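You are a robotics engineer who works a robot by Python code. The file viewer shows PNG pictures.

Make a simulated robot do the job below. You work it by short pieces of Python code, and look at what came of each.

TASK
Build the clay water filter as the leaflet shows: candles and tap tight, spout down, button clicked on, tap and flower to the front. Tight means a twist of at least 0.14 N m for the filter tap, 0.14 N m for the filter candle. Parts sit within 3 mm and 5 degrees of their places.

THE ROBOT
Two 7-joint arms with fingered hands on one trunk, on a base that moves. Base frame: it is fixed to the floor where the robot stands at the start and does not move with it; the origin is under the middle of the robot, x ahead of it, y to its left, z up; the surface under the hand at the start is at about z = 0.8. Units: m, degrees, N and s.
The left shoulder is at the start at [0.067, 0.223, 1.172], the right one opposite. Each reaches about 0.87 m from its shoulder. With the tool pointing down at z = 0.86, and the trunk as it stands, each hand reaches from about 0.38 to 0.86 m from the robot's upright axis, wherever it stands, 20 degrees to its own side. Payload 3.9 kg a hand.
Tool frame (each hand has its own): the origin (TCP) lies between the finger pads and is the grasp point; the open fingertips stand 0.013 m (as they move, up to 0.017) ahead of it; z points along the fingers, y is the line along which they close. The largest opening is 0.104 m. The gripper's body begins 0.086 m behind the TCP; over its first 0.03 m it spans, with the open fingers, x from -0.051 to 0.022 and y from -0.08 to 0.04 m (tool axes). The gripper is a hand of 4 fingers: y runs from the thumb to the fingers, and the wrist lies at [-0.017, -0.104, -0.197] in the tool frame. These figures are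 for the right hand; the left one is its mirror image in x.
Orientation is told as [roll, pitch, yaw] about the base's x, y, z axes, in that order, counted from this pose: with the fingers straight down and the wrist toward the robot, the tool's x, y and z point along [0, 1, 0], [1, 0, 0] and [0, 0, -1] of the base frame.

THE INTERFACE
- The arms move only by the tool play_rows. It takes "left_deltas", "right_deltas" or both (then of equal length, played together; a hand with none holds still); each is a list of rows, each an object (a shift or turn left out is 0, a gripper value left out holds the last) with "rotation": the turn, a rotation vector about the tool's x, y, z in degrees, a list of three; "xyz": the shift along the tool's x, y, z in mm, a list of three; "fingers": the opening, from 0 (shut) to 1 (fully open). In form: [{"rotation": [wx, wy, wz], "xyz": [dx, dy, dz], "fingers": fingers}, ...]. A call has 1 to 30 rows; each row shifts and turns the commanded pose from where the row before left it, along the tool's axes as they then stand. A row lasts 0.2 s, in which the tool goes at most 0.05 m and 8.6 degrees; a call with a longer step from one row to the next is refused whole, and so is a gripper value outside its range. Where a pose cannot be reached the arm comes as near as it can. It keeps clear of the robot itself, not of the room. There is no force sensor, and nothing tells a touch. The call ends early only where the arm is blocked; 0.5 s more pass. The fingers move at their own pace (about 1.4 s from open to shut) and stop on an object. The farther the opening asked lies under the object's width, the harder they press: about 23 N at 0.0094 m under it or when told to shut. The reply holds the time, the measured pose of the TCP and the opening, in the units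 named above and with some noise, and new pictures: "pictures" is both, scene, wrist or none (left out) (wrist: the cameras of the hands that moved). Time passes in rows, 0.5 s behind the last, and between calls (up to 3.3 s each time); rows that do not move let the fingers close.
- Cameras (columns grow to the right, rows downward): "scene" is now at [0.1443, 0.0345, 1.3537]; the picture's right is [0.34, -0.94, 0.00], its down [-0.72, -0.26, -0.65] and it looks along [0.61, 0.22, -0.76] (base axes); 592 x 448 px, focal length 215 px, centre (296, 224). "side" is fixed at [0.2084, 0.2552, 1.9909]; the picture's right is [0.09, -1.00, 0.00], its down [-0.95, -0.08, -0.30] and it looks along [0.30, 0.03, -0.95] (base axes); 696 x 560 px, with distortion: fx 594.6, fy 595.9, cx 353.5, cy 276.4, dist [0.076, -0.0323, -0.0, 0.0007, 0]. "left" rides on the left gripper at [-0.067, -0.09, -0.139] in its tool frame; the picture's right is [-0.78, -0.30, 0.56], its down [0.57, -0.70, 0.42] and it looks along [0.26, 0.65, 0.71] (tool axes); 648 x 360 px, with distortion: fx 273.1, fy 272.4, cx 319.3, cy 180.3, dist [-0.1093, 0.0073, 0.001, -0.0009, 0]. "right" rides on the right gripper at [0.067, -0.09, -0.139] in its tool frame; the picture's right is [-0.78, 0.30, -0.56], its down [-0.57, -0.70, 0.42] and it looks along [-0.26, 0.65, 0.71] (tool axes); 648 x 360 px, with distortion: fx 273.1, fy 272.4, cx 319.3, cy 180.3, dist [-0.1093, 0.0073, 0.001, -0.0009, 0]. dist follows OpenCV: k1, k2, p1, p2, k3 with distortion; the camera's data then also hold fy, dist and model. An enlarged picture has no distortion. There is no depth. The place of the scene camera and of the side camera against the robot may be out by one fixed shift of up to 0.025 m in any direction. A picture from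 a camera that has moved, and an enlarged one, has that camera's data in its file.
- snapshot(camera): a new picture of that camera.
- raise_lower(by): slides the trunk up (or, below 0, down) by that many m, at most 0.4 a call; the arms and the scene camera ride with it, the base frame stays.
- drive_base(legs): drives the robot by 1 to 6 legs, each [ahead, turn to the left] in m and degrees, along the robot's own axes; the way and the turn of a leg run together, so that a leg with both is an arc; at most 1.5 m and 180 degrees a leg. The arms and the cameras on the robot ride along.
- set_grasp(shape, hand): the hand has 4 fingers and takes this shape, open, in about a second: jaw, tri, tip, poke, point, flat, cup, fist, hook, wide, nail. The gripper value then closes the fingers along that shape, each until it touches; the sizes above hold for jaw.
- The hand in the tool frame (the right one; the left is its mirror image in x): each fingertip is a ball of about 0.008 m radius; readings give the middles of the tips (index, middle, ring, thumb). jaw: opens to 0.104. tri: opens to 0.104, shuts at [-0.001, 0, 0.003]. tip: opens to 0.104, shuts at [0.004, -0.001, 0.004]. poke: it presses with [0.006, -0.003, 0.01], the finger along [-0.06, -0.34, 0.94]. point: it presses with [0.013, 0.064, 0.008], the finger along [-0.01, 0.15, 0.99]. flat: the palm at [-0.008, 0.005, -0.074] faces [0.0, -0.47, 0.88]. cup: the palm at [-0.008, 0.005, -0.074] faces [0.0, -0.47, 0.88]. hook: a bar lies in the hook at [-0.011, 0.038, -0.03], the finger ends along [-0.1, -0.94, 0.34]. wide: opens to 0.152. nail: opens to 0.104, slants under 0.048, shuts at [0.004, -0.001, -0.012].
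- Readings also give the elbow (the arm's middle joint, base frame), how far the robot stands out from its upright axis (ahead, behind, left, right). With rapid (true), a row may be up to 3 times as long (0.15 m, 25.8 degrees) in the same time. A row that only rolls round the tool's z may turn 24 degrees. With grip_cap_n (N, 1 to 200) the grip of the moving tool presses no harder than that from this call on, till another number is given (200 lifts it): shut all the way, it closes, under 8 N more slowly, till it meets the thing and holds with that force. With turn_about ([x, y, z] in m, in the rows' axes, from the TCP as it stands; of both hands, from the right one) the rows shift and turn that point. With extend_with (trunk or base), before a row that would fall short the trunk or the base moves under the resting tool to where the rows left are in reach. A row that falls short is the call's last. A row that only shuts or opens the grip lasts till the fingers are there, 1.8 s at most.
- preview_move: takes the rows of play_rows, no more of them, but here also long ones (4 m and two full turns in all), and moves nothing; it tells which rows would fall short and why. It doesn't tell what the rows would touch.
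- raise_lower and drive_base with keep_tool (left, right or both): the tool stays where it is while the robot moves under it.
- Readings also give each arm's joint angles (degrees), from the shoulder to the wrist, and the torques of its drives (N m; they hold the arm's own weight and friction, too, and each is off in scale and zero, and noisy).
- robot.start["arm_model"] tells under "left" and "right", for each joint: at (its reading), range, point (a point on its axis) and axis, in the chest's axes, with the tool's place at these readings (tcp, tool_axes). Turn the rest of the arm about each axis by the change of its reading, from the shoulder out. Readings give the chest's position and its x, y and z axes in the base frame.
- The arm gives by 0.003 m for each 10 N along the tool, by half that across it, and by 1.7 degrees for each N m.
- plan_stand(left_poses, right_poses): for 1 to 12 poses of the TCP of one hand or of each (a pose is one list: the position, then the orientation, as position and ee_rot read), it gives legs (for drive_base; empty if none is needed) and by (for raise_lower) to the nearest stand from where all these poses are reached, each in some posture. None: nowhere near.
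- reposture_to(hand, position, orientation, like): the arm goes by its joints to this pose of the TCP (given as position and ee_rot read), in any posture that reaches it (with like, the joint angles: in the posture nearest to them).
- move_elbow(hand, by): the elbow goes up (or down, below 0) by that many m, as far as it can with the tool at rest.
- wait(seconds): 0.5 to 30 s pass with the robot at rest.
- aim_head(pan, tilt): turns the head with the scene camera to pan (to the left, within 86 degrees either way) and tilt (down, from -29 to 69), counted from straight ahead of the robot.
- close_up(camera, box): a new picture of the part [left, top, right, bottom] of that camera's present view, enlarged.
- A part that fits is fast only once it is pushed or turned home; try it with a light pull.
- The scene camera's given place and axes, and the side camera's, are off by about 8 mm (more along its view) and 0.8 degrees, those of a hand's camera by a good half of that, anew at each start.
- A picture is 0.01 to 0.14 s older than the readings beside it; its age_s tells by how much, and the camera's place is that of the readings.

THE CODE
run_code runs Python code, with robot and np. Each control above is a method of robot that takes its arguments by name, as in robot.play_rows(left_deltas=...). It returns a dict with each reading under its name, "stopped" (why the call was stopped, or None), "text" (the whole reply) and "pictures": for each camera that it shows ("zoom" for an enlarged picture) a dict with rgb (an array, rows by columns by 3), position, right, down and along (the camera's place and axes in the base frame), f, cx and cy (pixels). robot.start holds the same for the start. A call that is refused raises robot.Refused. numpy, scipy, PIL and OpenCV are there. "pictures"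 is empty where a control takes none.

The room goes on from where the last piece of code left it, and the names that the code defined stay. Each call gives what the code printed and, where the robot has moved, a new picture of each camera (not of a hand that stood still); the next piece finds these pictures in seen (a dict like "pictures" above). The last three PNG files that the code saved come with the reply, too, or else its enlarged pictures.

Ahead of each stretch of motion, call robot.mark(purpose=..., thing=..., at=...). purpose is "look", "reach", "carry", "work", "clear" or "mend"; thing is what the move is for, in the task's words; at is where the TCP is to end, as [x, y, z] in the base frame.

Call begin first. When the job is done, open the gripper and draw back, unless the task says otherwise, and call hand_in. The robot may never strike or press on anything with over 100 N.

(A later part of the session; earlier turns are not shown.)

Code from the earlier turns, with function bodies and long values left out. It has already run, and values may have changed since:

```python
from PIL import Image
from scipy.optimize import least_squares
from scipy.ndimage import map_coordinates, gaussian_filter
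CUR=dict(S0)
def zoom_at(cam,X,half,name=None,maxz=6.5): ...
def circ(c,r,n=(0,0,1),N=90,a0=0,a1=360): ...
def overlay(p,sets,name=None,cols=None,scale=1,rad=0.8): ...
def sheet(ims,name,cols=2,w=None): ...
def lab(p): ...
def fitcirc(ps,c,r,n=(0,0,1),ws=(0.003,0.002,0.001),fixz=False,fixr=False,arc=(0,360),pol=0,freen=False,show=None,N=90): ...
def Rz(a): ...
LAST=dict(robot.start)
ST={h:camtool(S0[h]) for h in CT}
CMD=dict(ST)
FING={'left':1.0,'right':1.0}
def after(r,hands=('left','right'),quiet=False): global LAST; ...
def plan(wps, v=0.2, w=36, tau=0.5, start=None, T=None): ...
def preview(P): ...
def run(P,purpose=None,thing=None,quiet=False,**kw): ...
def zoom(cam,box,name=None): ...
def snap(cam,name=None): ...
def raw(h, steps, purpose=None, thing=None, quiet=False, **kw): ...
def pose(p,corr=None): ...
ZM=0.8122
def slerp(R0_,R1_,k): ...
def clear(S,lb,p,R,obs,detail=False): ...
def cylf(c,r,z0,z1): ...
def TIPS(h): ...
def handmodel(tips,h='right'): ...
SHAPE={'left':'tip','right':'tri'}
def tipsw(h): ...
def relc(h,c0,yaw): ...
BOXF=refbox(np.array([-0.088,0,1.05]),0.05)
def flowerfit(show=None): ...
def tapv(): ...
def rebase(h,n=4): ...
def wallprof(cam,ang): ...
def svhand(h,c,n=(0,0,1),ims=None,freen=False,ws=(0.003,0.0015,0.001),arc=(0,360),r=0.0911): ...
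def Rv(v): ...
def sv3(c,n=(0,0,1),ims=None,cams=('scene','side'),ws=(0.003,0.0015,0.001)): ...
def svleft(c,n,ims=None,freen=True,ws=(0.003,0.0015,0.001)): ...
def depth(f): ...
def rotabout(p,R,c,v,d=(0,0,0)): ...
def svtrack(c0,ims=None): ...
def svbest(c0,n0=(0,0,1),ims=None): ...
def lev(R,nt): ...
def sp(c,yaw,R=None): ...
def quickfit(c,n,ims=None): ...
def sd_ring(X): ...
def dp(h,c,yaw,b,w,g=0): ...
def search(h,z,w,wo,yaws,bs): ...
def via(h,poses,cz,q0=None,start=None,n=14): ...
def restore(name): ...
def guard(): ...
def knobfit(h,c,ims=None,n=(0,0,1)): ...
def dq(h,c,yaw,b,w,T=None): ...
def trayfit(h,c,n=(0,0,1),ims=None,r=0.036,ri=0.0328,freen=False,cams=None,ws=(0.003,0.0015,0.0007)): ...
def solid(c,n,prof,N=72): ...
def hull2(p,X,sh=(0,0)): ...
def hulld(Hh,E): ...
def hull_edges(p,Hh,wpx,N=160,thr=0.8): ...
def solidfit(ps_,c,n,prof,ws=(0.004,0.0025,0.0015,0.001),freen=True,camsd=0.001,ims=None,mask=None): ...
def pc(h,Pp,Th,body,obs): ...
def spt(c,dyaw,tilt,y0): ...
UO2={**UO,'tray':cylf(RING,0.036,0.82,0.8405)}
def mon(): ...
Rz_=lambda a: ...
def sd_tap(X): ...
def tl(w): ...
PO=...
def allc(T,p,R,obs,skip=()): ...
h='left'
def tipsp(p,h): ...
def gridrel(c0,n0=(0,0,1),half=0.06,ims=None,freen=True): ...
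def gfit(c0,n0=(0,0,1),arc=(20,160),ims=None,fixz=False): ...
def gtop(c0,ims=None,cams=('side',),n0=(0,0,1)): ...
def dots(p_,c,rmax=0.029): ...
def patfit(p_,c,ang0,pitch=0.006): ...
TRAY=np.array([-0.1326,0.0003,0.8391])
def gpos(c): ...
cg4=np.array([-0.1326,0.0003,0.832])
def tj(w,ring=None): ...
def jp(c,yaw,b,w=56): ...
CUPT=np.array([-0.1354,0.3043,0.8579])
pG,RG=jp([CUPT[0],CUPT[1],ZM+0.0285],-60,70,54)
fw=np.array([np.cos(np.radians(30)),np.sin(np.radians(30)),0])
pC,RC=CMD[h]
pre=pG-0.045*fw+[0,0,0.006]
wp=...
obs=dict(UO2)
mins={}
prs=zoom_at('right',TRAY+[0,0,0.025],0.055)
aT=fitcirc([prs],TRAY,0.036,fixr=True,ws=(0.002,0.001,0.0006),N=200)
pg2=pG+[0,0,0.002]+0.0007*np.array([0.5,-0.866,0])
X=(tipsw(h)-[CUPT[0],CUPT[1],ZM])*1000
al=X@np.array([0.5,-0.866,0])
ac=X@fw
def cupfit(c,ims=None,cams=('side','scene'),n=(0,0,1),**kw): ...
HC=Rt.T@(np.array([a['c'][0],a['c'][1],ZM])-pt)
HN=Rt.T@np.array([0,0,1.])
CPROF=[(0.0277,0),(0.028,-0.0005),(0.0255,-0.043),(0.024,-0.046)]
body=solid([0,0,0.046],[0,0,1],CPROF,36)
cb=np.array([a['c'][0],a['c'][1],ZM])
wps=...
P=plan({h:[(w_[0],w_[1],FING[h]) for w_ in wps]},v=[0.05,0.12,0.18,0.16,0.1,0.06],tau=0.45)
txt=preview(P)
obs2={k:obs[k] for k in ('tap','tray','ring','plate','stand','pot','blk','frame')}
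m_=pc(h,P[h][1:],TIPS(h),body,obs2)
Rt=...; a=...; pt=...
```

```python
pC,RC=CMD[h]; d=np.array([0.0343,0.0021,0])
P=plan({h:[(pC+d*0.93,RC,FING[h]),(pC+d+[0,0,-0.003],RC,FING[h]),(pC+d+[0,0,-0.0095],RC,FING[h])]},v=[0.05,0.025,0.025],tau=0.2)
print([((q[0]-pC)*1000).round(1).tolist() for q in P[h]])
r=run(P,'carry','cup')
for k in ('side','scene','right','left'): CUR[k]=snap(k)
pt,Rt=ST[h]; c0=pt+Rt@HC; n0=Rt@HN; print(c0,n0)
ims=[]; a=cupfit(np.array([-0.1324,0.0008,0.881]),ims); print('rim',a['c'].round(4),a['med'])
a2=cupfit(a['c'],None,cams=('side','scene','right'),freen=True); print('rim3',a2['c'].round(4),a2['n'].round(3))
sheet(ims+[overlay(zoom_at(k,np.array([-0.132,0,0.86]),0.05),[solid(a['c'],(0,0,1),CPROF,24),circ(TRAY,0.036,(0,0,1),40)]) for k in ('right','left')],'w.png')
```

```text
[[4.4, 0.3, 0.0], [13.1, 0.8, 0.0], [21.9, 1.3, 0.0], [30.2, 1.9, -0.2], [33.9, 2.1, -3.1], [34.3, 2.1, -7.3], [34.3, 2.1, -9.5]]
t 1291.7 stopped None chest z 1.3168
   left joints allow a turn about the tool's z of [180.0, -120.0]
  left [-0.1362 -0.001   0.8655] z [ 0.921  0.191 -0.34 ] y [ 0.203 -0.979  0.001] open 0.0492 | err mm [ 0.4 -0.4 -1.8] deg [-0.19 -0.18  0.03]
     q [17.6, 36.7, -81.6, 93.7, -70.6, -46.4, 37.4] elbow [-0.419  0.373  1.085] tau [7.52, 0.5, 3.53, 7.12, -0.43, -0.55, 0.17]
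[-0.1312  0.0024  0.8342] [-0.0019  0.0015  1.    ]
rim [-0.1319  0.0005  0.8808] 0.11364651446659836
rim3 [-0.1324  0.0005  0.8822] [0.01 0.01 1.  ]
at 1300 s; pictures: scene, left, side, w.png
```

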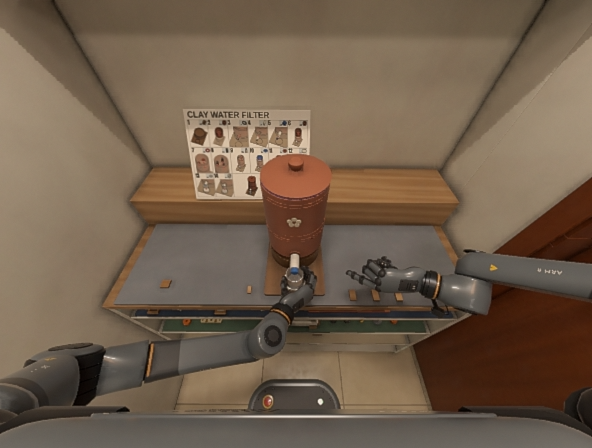

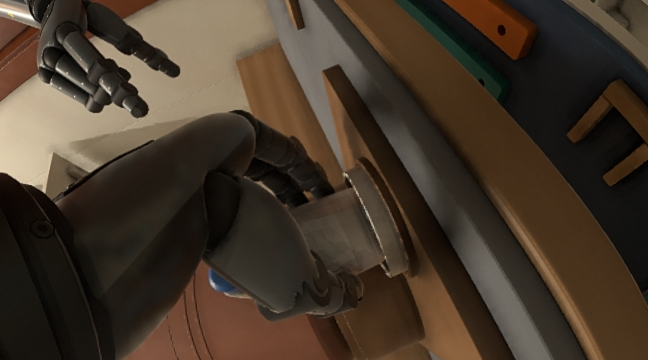

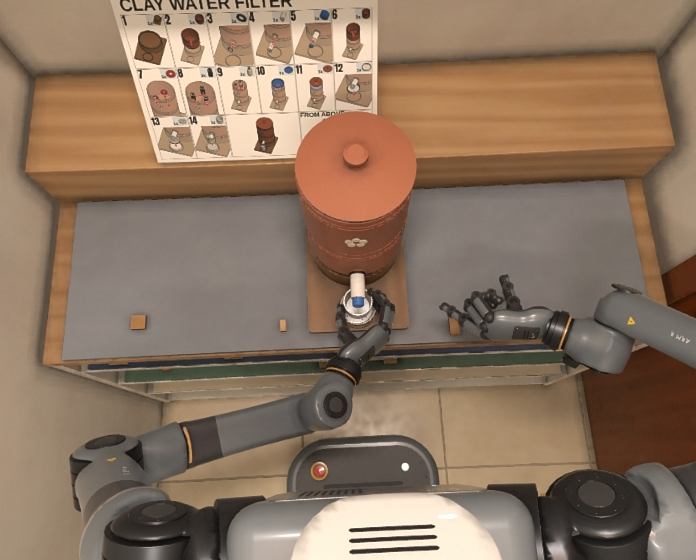

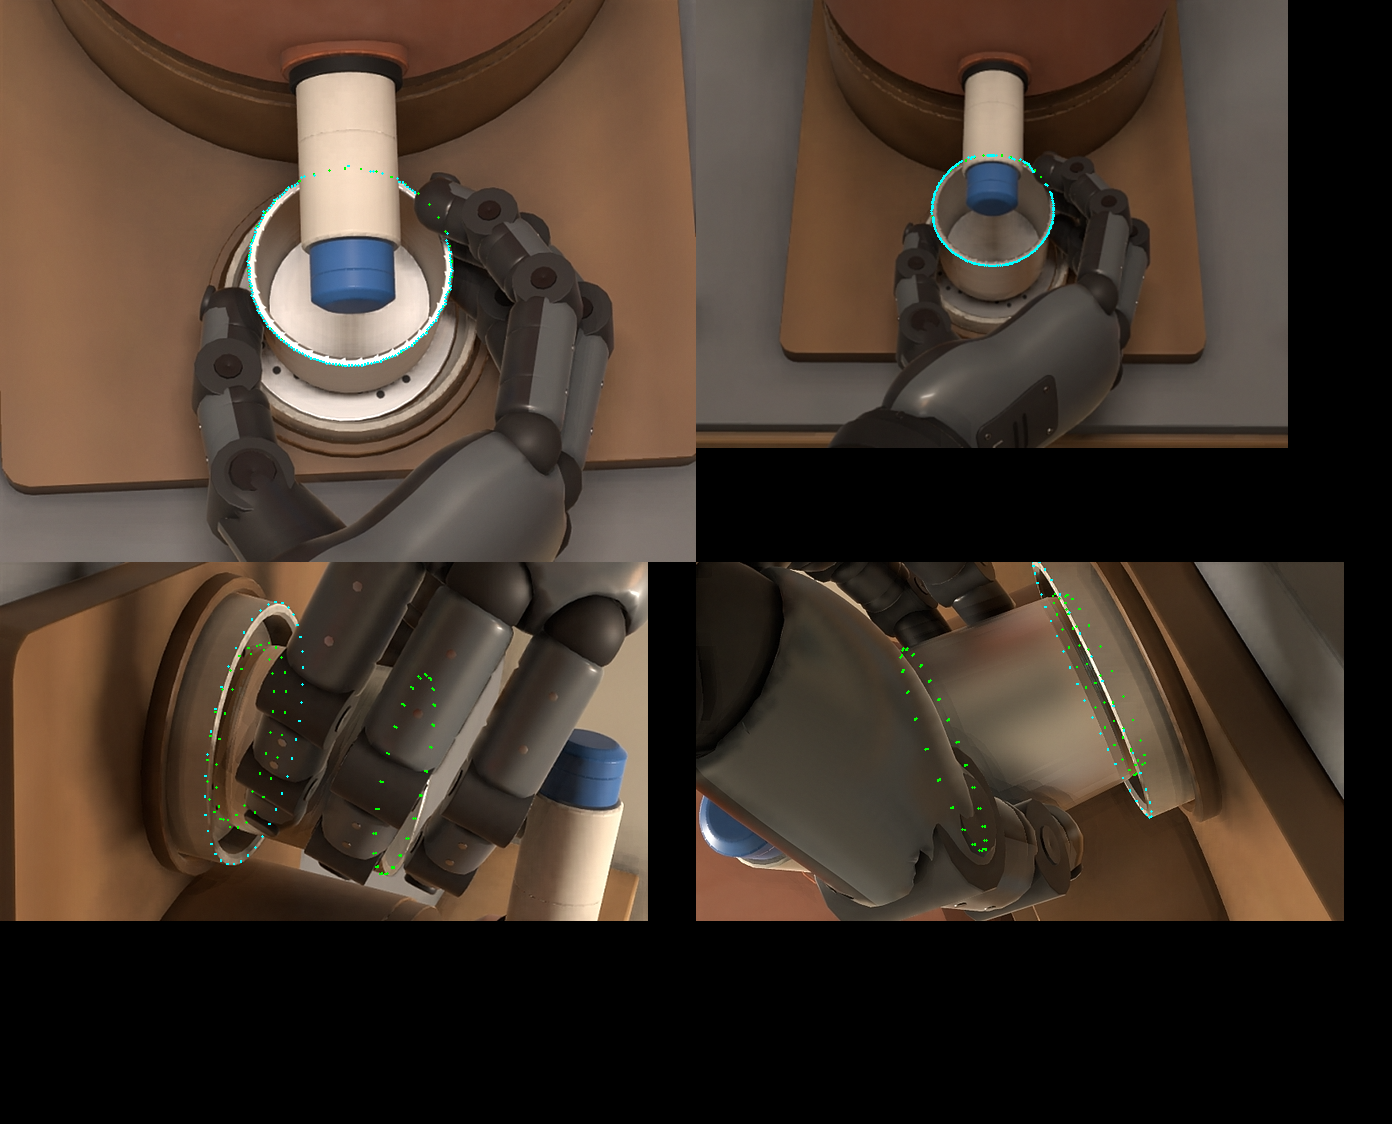

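```python
pC,RC=CMD[h]; d=np.array([0,0.0003,-0.0040])
r=raw(h,[(pC+d*0.6,RC,None),(pC+d,RC,None)],'carry','cup',quiet=True)
a=cupfit(np.array([-0.1322,0.0007,0.8778])); print('rim set down',a['c'].round(4),a['med'])
if a['c'][2]<0.8792:
    r=raw(h,[(None,None,0.74),(None,None,None)],'clear','cup')
    for k in ('side','scene','right','left'): CUR[k]=snap(k)
    ims=[]; a=cupfit(np.array([-0.1322,0.0007,0.8778]),ims); print('rim free',a['c'].round(4),a['med'])
    relc(h,np.array([a['c'][0],a['c'][1],0.832]),-77)
    sheet(ims+[zoom_at(k,np.array([-0.132,0,0.86]),0.05) for k in ('right','left')],'w.png')
```

```text
rim set down [-0.1324  0.0008  0.8777] 0.11286538115714509
t 1306.7 stopped None chest z 1.3168
   left joints allow a turn about the tool's z of [180.0, -120.0]
  left [-0.1363 -0.0012  0.8626] z [ 0.922  0.188 -0.34 ] y [ 0.2   -0.98   0.001] open 0.0767 | err mm [ 0.3 -1.  -0.7] deg [-0.2  -0.18 -0.14]
     q [17.6, 36.5, -81.6, 93.2, -71.1, -46.3, 38.1] elbow [-0.419  0.373  1.085] tau [7.08, 0.9, 3.45, 6.84, -0.33, -0.53, 0.2]
   tips [[-11.0, 45.2, 3.7], [11.1, 45.8, 3.5], [33.5, 46.3, 1.7], [-0.3, -47.0, 3.4]]
rim free [-0.1322  0.0007  0.8768] 0.1145363111503935
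    i along 46.2 across -5.8 up 19.0  radial 46.6
    m along 47.0 across 1.5 up 39.9  radial 47.0
    r along 47.6 across 7.4 up 61.6  radial 48.1
    t along -45.9 across -0.2 up 29.1  radial 45.9
at 1313 s; pictures: scene, left, side, w.png
```

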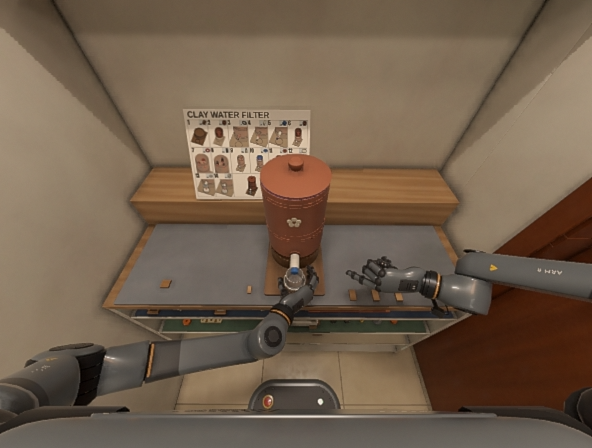

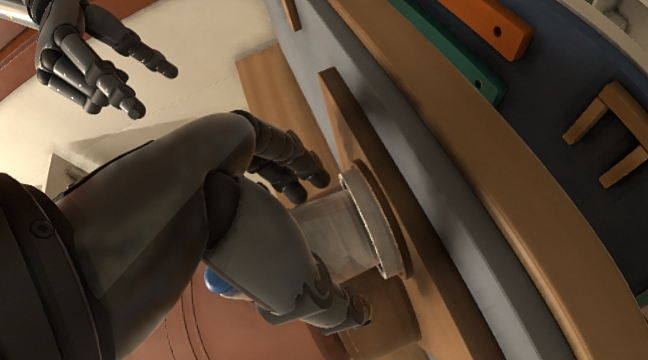

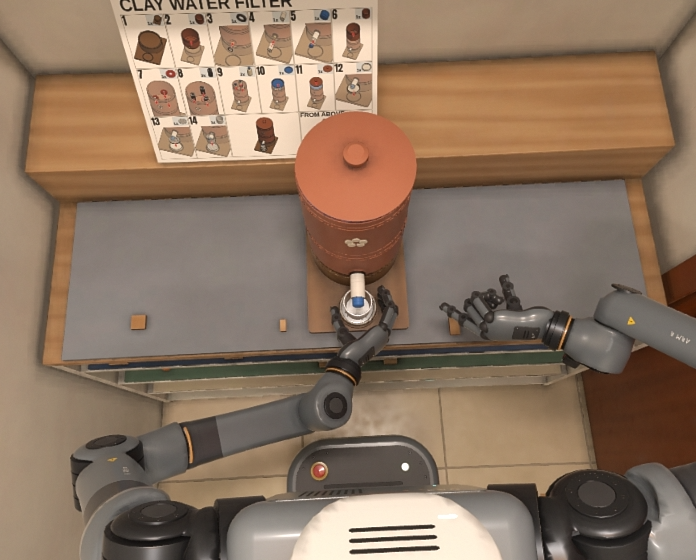

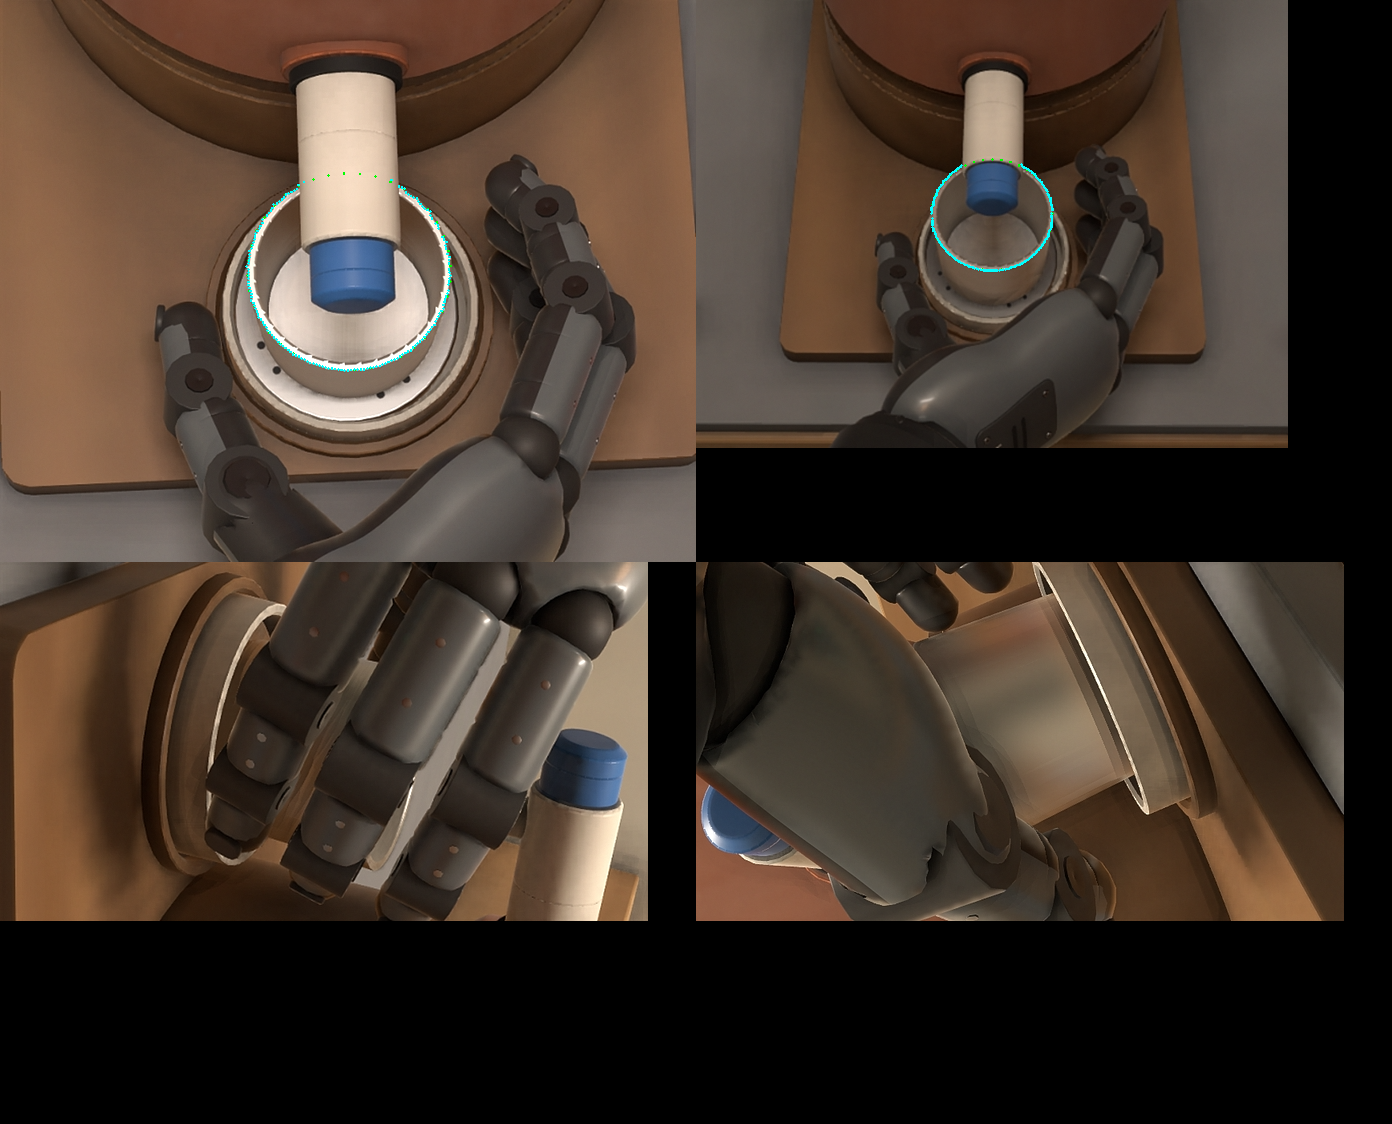

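```python
pC,RC=CMD[h]; bk=-np.array([np.cos(np.radians(11)),np.sin(np.radians(11)),0])
wp=[(pC+0.02*bk+[0,0,0.003],RC,0.85),(pC+0.075*bk+[0,0,0.012],RC,1.0),(np.array([-0.235,0.07,0.91]),Rz(4)@RC,1.0),(np.array([-0.225,0.20,0.965]),Rz(5)@RC,1.0)]
P=plan({h:wp},v=[0.06,0.14,0.2,0.22],tau=0.35); txt=preview(P); print(len(P[h]),txt)
obs3=dict(obs2); obs3['cup']=cylf(np.array([-0.1322,0.0007]),0.028,0.832,0.878)
rt=tipsw('right'); obs3['rhand']=lambda X:np.min(np.linalg.norm(X[:,None]-rt[None],axis=2),1)-0.012
mins={}
for q in P[h]:
    S_,lb_=handmodel(tj(min(q[2],0.9)*104),h)
    for k,f_ in obs3.items():
        c_=clear(S_,lb_,q[0],q[1],{k:f_},True); mins[k]=min(mins.get(k,(999,)),(float(c_[0]),c_[2]))
print(mins); print(via(h,[(w_[0],w_[1]) for w_ in wp],LAST['chest position'][2]))
if 'every row' in txt and min(v_[0] for v_ in mins.values())>3:
    r=run(P,'clear','cup')
    for k in ('side','scene','right','left'): CUR[k]=snap(k)
    ims=[]; a=cupfit(np.array([-0.1322,0.0007,0.8772]),ims); print('rim free',a['c'].round(4),a['med'])
    sheet([zoom_at(k,np.array([-0.125,0,0.885]),0.065) for k in ('side','scene','right')]+[zoom_at('scene',np.array([0,0,1.0]),0.2)],'w.png')
```

```text
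12 every row is in reach
{'tap': (30.1, 'rtip'), 'tray': (9.1, 'itip'), 'ring': (15.5, 'itip'), 'plate': (19.4, 'itip'), 'stand': (32.8, 'rtip'), 'pot': (29.8, 'rtip'), 'blk': (97.0, 'ttip'), 'frame': (35.9, 'itip'), 'cup': (10.8, 'mtip'), 'rhand': (75.0, 'rPIP')}
['[14, 37, -80, 96, -72, -46, 36] e0.000 m48 j6max-46 [-0.44  0.37  1.08]', '[8, 37, -81, 101, -76, -50, 31] e0.000 m43 j6max-46 [-0.47  0.37  1.07]', '[1, 53, -78, 115, -79, -52, 34] e0.000 m29 j6max-50 [-0.51  0.43  1.12]', '[-1, 84, -71, 128, -84, -49, 56] e0.000 m16 j6max-49 [-0.51  0.5   1.26]']
t 1318.5 stopped None chest z 1.3166
   left joints allow a turn about the tool's z of [50.0, -160.0]
  left [-0.2246  0.1988  0.9647] z [ 0.901  0.268 -0.341] y [ 0.286 -0.958  0.003] open 0.0951 | err mm [ 0.4 -1.2 -0.3] deg [-0.3  -0.15 -0.07]
     q [8.2, 84.5, -82.2, 127.9, -82.8, -53.4, 56.7] elbow [-0.488  0.511  1.259] tau [3.25, 7.27, 2.42, 5.95, -0.13, -0.93, 0.16]
rim free [-0.1322  0.0008  0.8765] 0.11795707803489727
at 1326 s; pictures: scene, left, side, w.png
```

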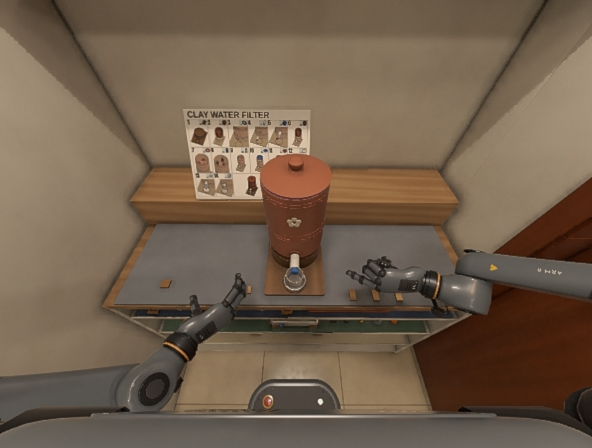

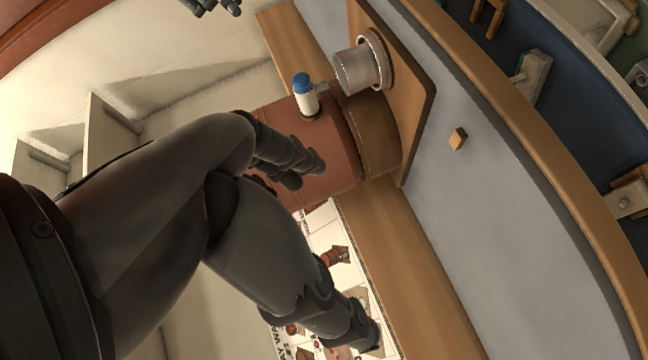

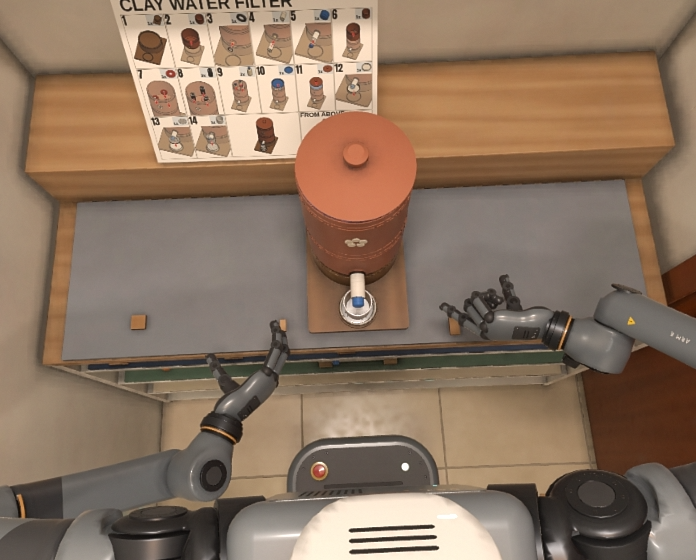

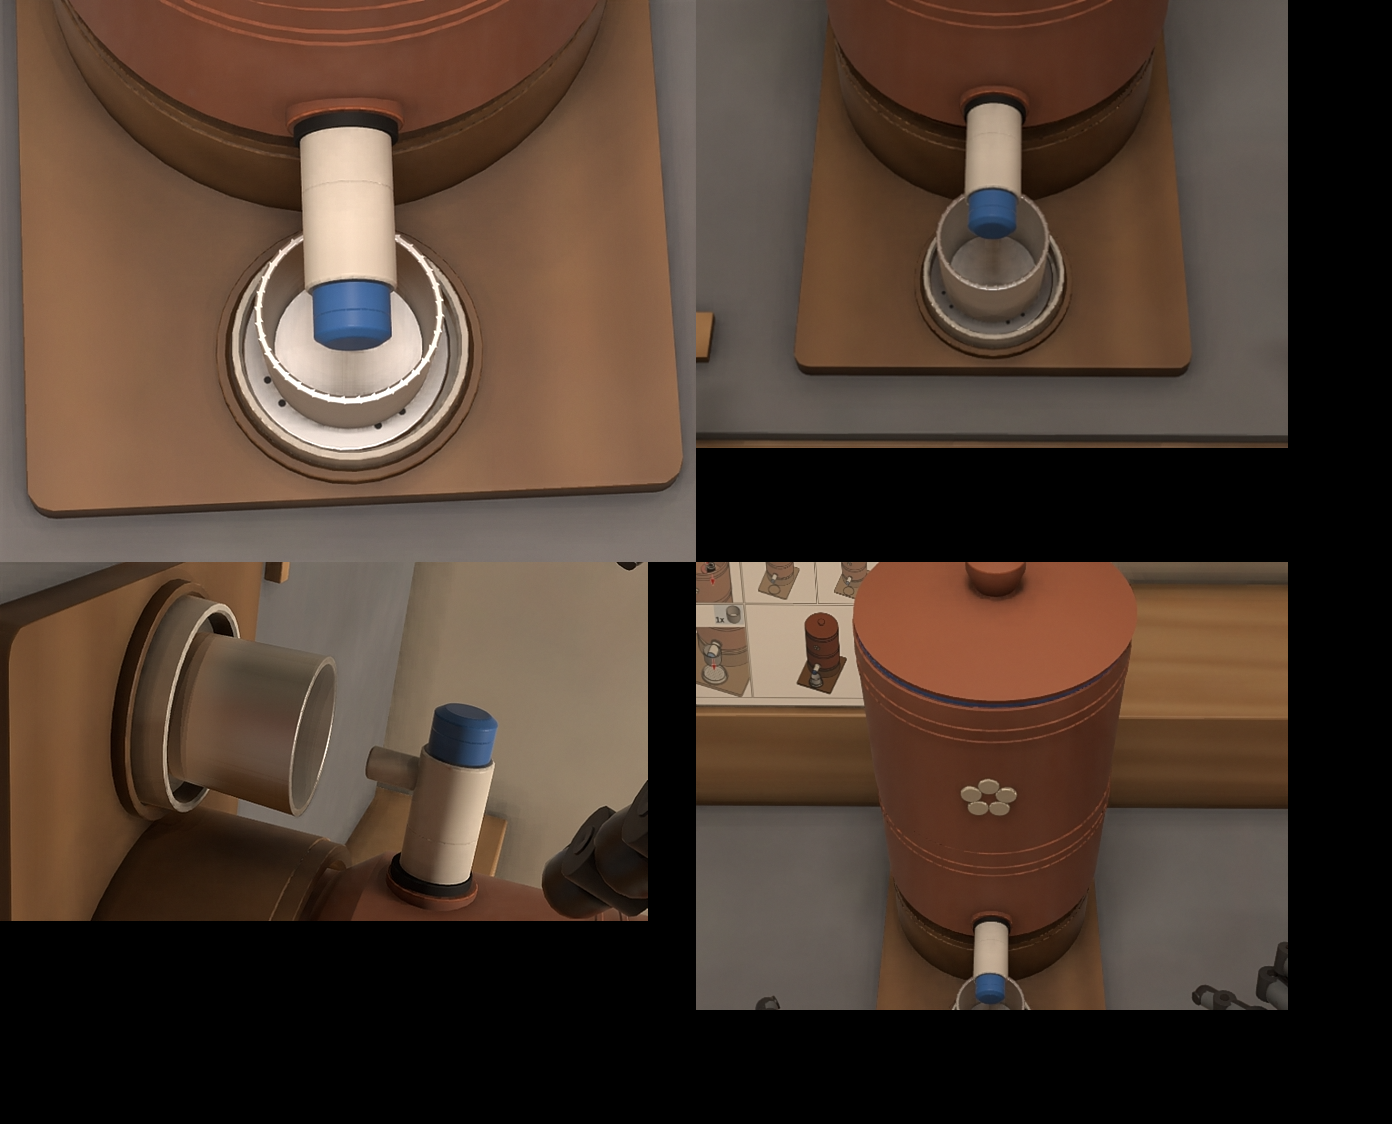

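```python
print('tap',tapv())
try: print('flower',flowerfit())
except Exception as e: print('flowerfit',e)
ps_=[zoom_at(k,np.array([0.005,0,1.167]),0.11) for k in ('side','scene')]
a=fitcirc(ps_,np.array([0.0049,-0.0008,1.167]),0.0905,ws=(0.004,0.002,0.001),N=200); print('lid',a['c'].round(4),round(a['r'],4),a['med'])
sc=np.array([-0.128,0.0008,0.912])
pL=zoom_at('left',sc,0.03,maxz=8); pR=zoom_at('right',sc,0.03,maxz=8)
def spout(th,off=(0,0,0)):
    ax=np.array([0,np.sin(np.radians(th)),-np.cos(np.radians(th))]); c_=np.array([-0.1283,0.0008,0.927])+off
    return np.vstack([circ(c_+ax*t,0.006,ax,24) for t in (0.013,0.029)])
tapm=np.vstack([circ([u_,0.0007,0.927],0.013,(1,0,0),40) for u_ in (-0.139,-0.115)])
sheet([overlay(pL,[spout(0),tapm],scale=1.5),overlay(pR,[spout(0),tapm],scale=1.5),Image.fromarray(zoom('side',[225,105,305,165])['rgb']),Image.fromarray(zoom('side',BOXF)['rgb'])],'w.png')
```

```text
tap [(-0.102, np.float64(0.39), np.float64(12.99)), (-0.115, np.float64(0.53), np.float64(12.99)), (-0.128, np.float64(0.74), np.float64(12.92))]
flower [('side', [-89.8, 2.5, 1085.7]), ('scene', [-89.8, 2.2, 1083.1])]
lid [ 0.0047 -0.0016  1.1672] 0.0919 0.07367392488035729
at 1333 s; pictures: w.png
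```

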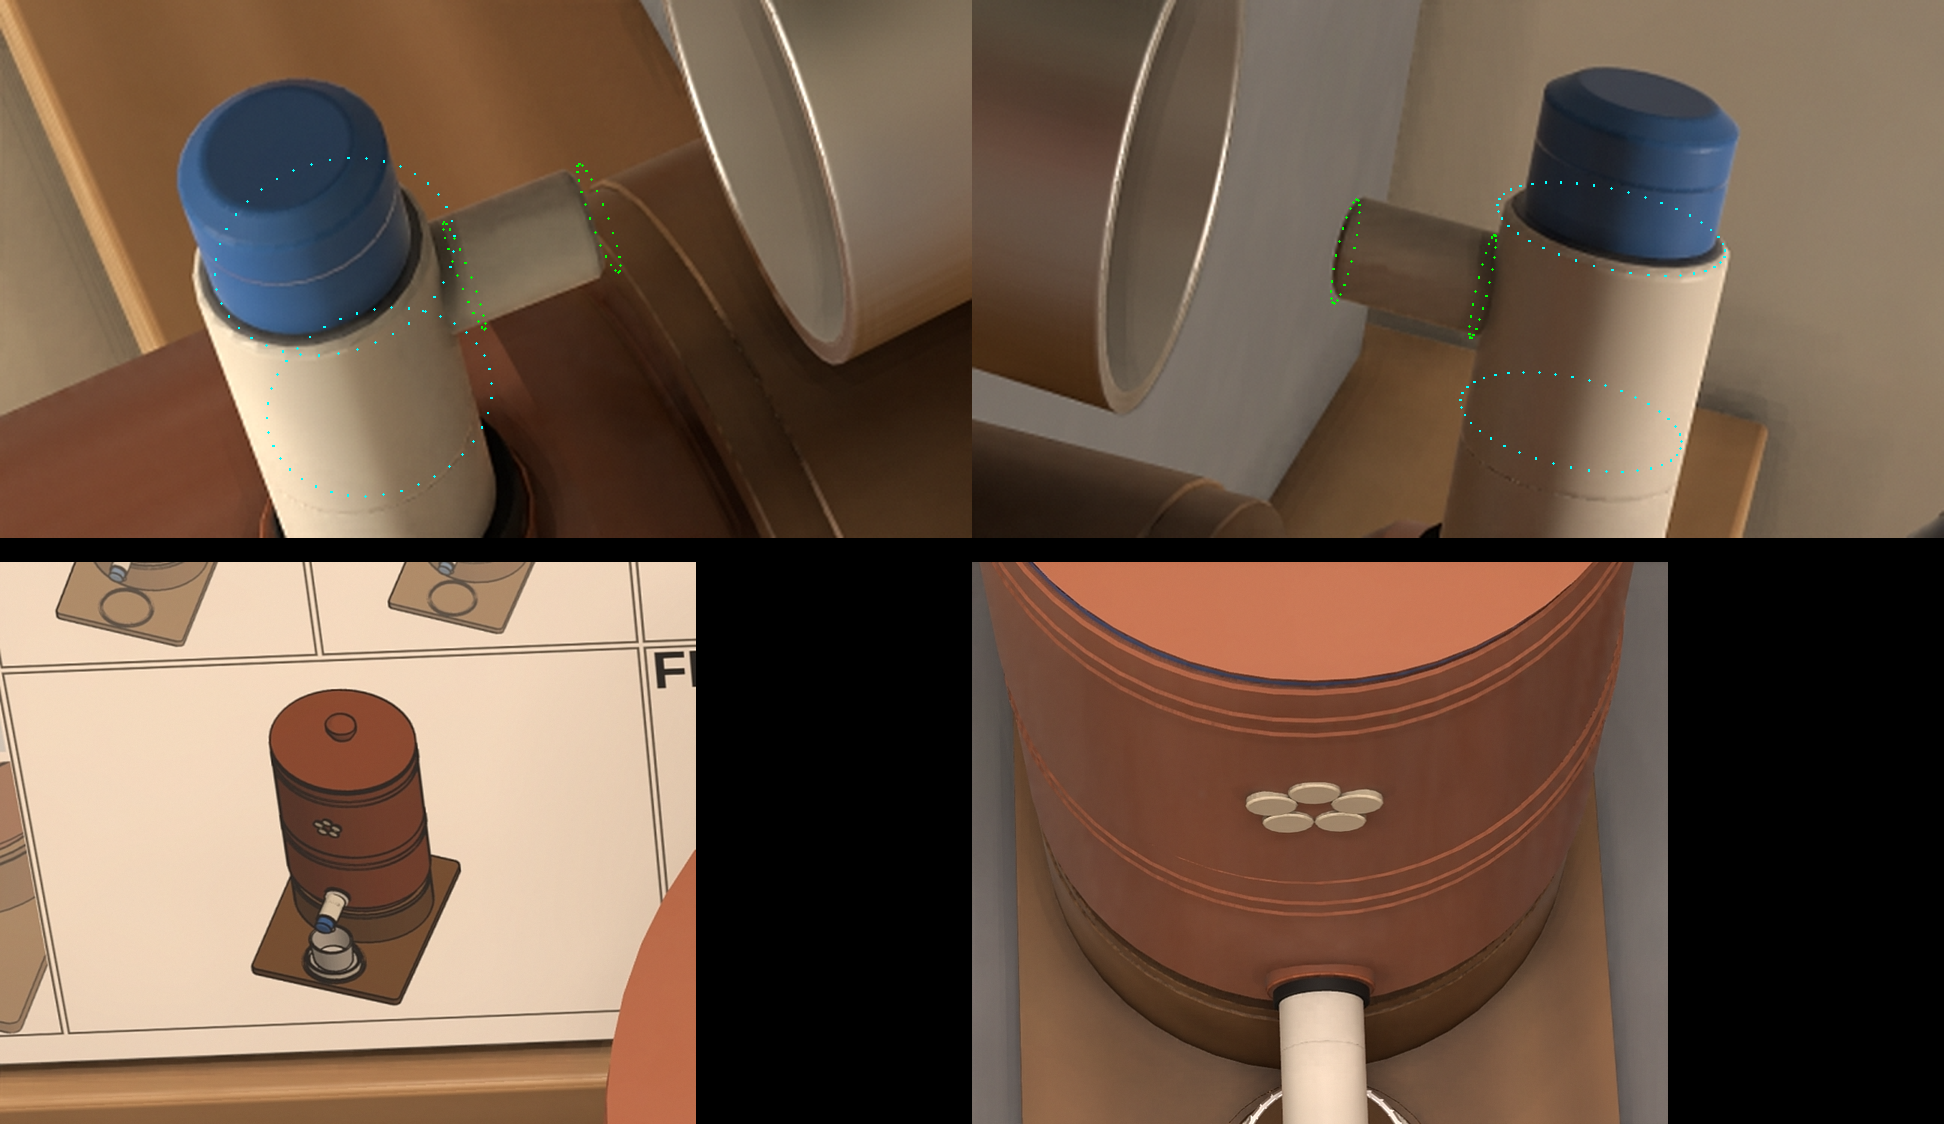

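```python
def avgzoom(cam,X,half,n=4,maxz=8):
    L=[zoom_at(cam,X,half,maxz=maxz) for i in range(n)]; p_=dict(L[0]); p_['rgb']=np.mean([l['rgb'].astype(float) for l in L],0).astype(np.uint8); return p_,L
def lineedge(p_,A,B,w=5,N=40):
    A=np.array(A,float);B=np.array(B,float); L=lab(p_); 
    for ww in (w,2.5):
        d=(B-A)/np.linalg.norm(B-A); nn=np.array([-d[1],d[0]]); s=np.arange(-ww,ww+.01,.1); ts=np.linspace(0,1,N); off=[]
        for t in ts:
            pts=A+(B-A)*t+s[:,None]*nn
            v=np.mean([np.stack([map_coordinates(L[...,j],[pts[:,1]+k*d[1],pts[:,0]+k*d[0]],order=1) for j in range(3)],1) for k in (-1,0,1)],0)
            m=gaussian_filter(np.linalg.norm(np.gradient(v,axis=0)*[1,1.5,1.5],axis=1),5); off.append(s[m.argmax()])
        off=np.array(off); o=least_squares(lambda x:x[0]+x[1]*ts-off,[np.median(off),0],loss='cauchy',f_scale=0.3); A,B=A+nn*o.x[0],B+nn*(o.x[0]+o.x[1])
    return A,B,float(np.median(np.abs(o.fun)))
def rayd(p_,uv): R,t=pose(p_); d=R@np.array([(uv[0]-p_['cx'])/p_['f'],(uv[1]-p_['cy'])/p_['f'],1]); return d/np.linalg.norm(d)
pL,LL=avgzoom('left',sc,0.03); pR,LR=avgzoom('right',sc,0.03)
E={'left':(pL,[((440/1.5,219/1.5),(560/1.5,174/1.5)),((465/1.5,328/1.5),(592/1.5,283/1.5))]),'right':(pR,[(((1368-972)/1.5,199/1.5),((1488-972)/1.5,230/1.5)),(((1345-972)/1.5,306/1.5),((1465-972)/1.5,336/1.5))])}
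ims=[]; NN={}
for k,(p_,ls) in E.items():
    ns=[]; pts=[]
    for A,B in ls:
        A,B,m=lineedge(p_,A,B); n=np.cross(rayd(p_,A),rayd(p_,B)); n/=np.linalg.norm(n); ns.append(n); pts.append(np.linspace(A,B,12))
        print(k,'tilt about u from this edge %.1f deg (res %.2f)'%(np.degrees(np.arctan(n[2]/n[1])),m),n.round(3))
    NN[k]=ns; ims.append(overlay(p_,pts,scale=1.5))
M=np.array(NN['left']+NN['right']); ax=np.linalg.svd(M)[2][-1]; ax*=-np.sign(ax[2]); print('axis',ax.round(4),np.degrees(np.arccos(-ax[2])))
sheet(ims,'w.png')
```

```text
left tilt about u from this edge 2.7 deg (res 0.10) [0.677 0.735 0.035]
left tilt about u from this edge 2.6 deg (res 0.00) [0.653 0.757 0.035]
right tilt about u from this edge 1.7 deg (res 0.10) [ 0.936 -0.351 -0.01 ]
right tilt about u from this edge 4.6 deg (res 0.28) [ 0.923 -0.383 -0.031]
axis [-0.0026  0.0493 -0.9988] 2.831387789100492
at 1340 s; pictures: w.png
```

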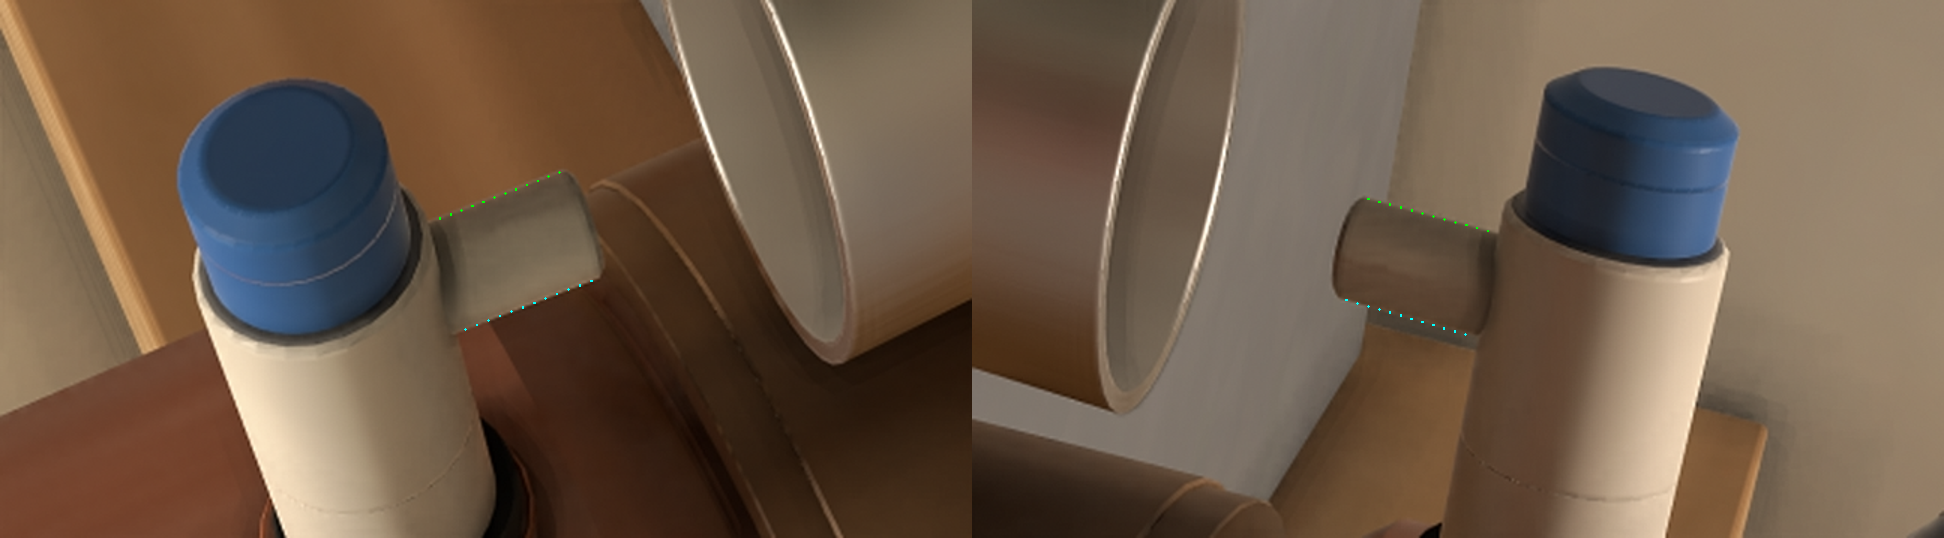

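Request:
hand_in()

```text
Handed in.
```

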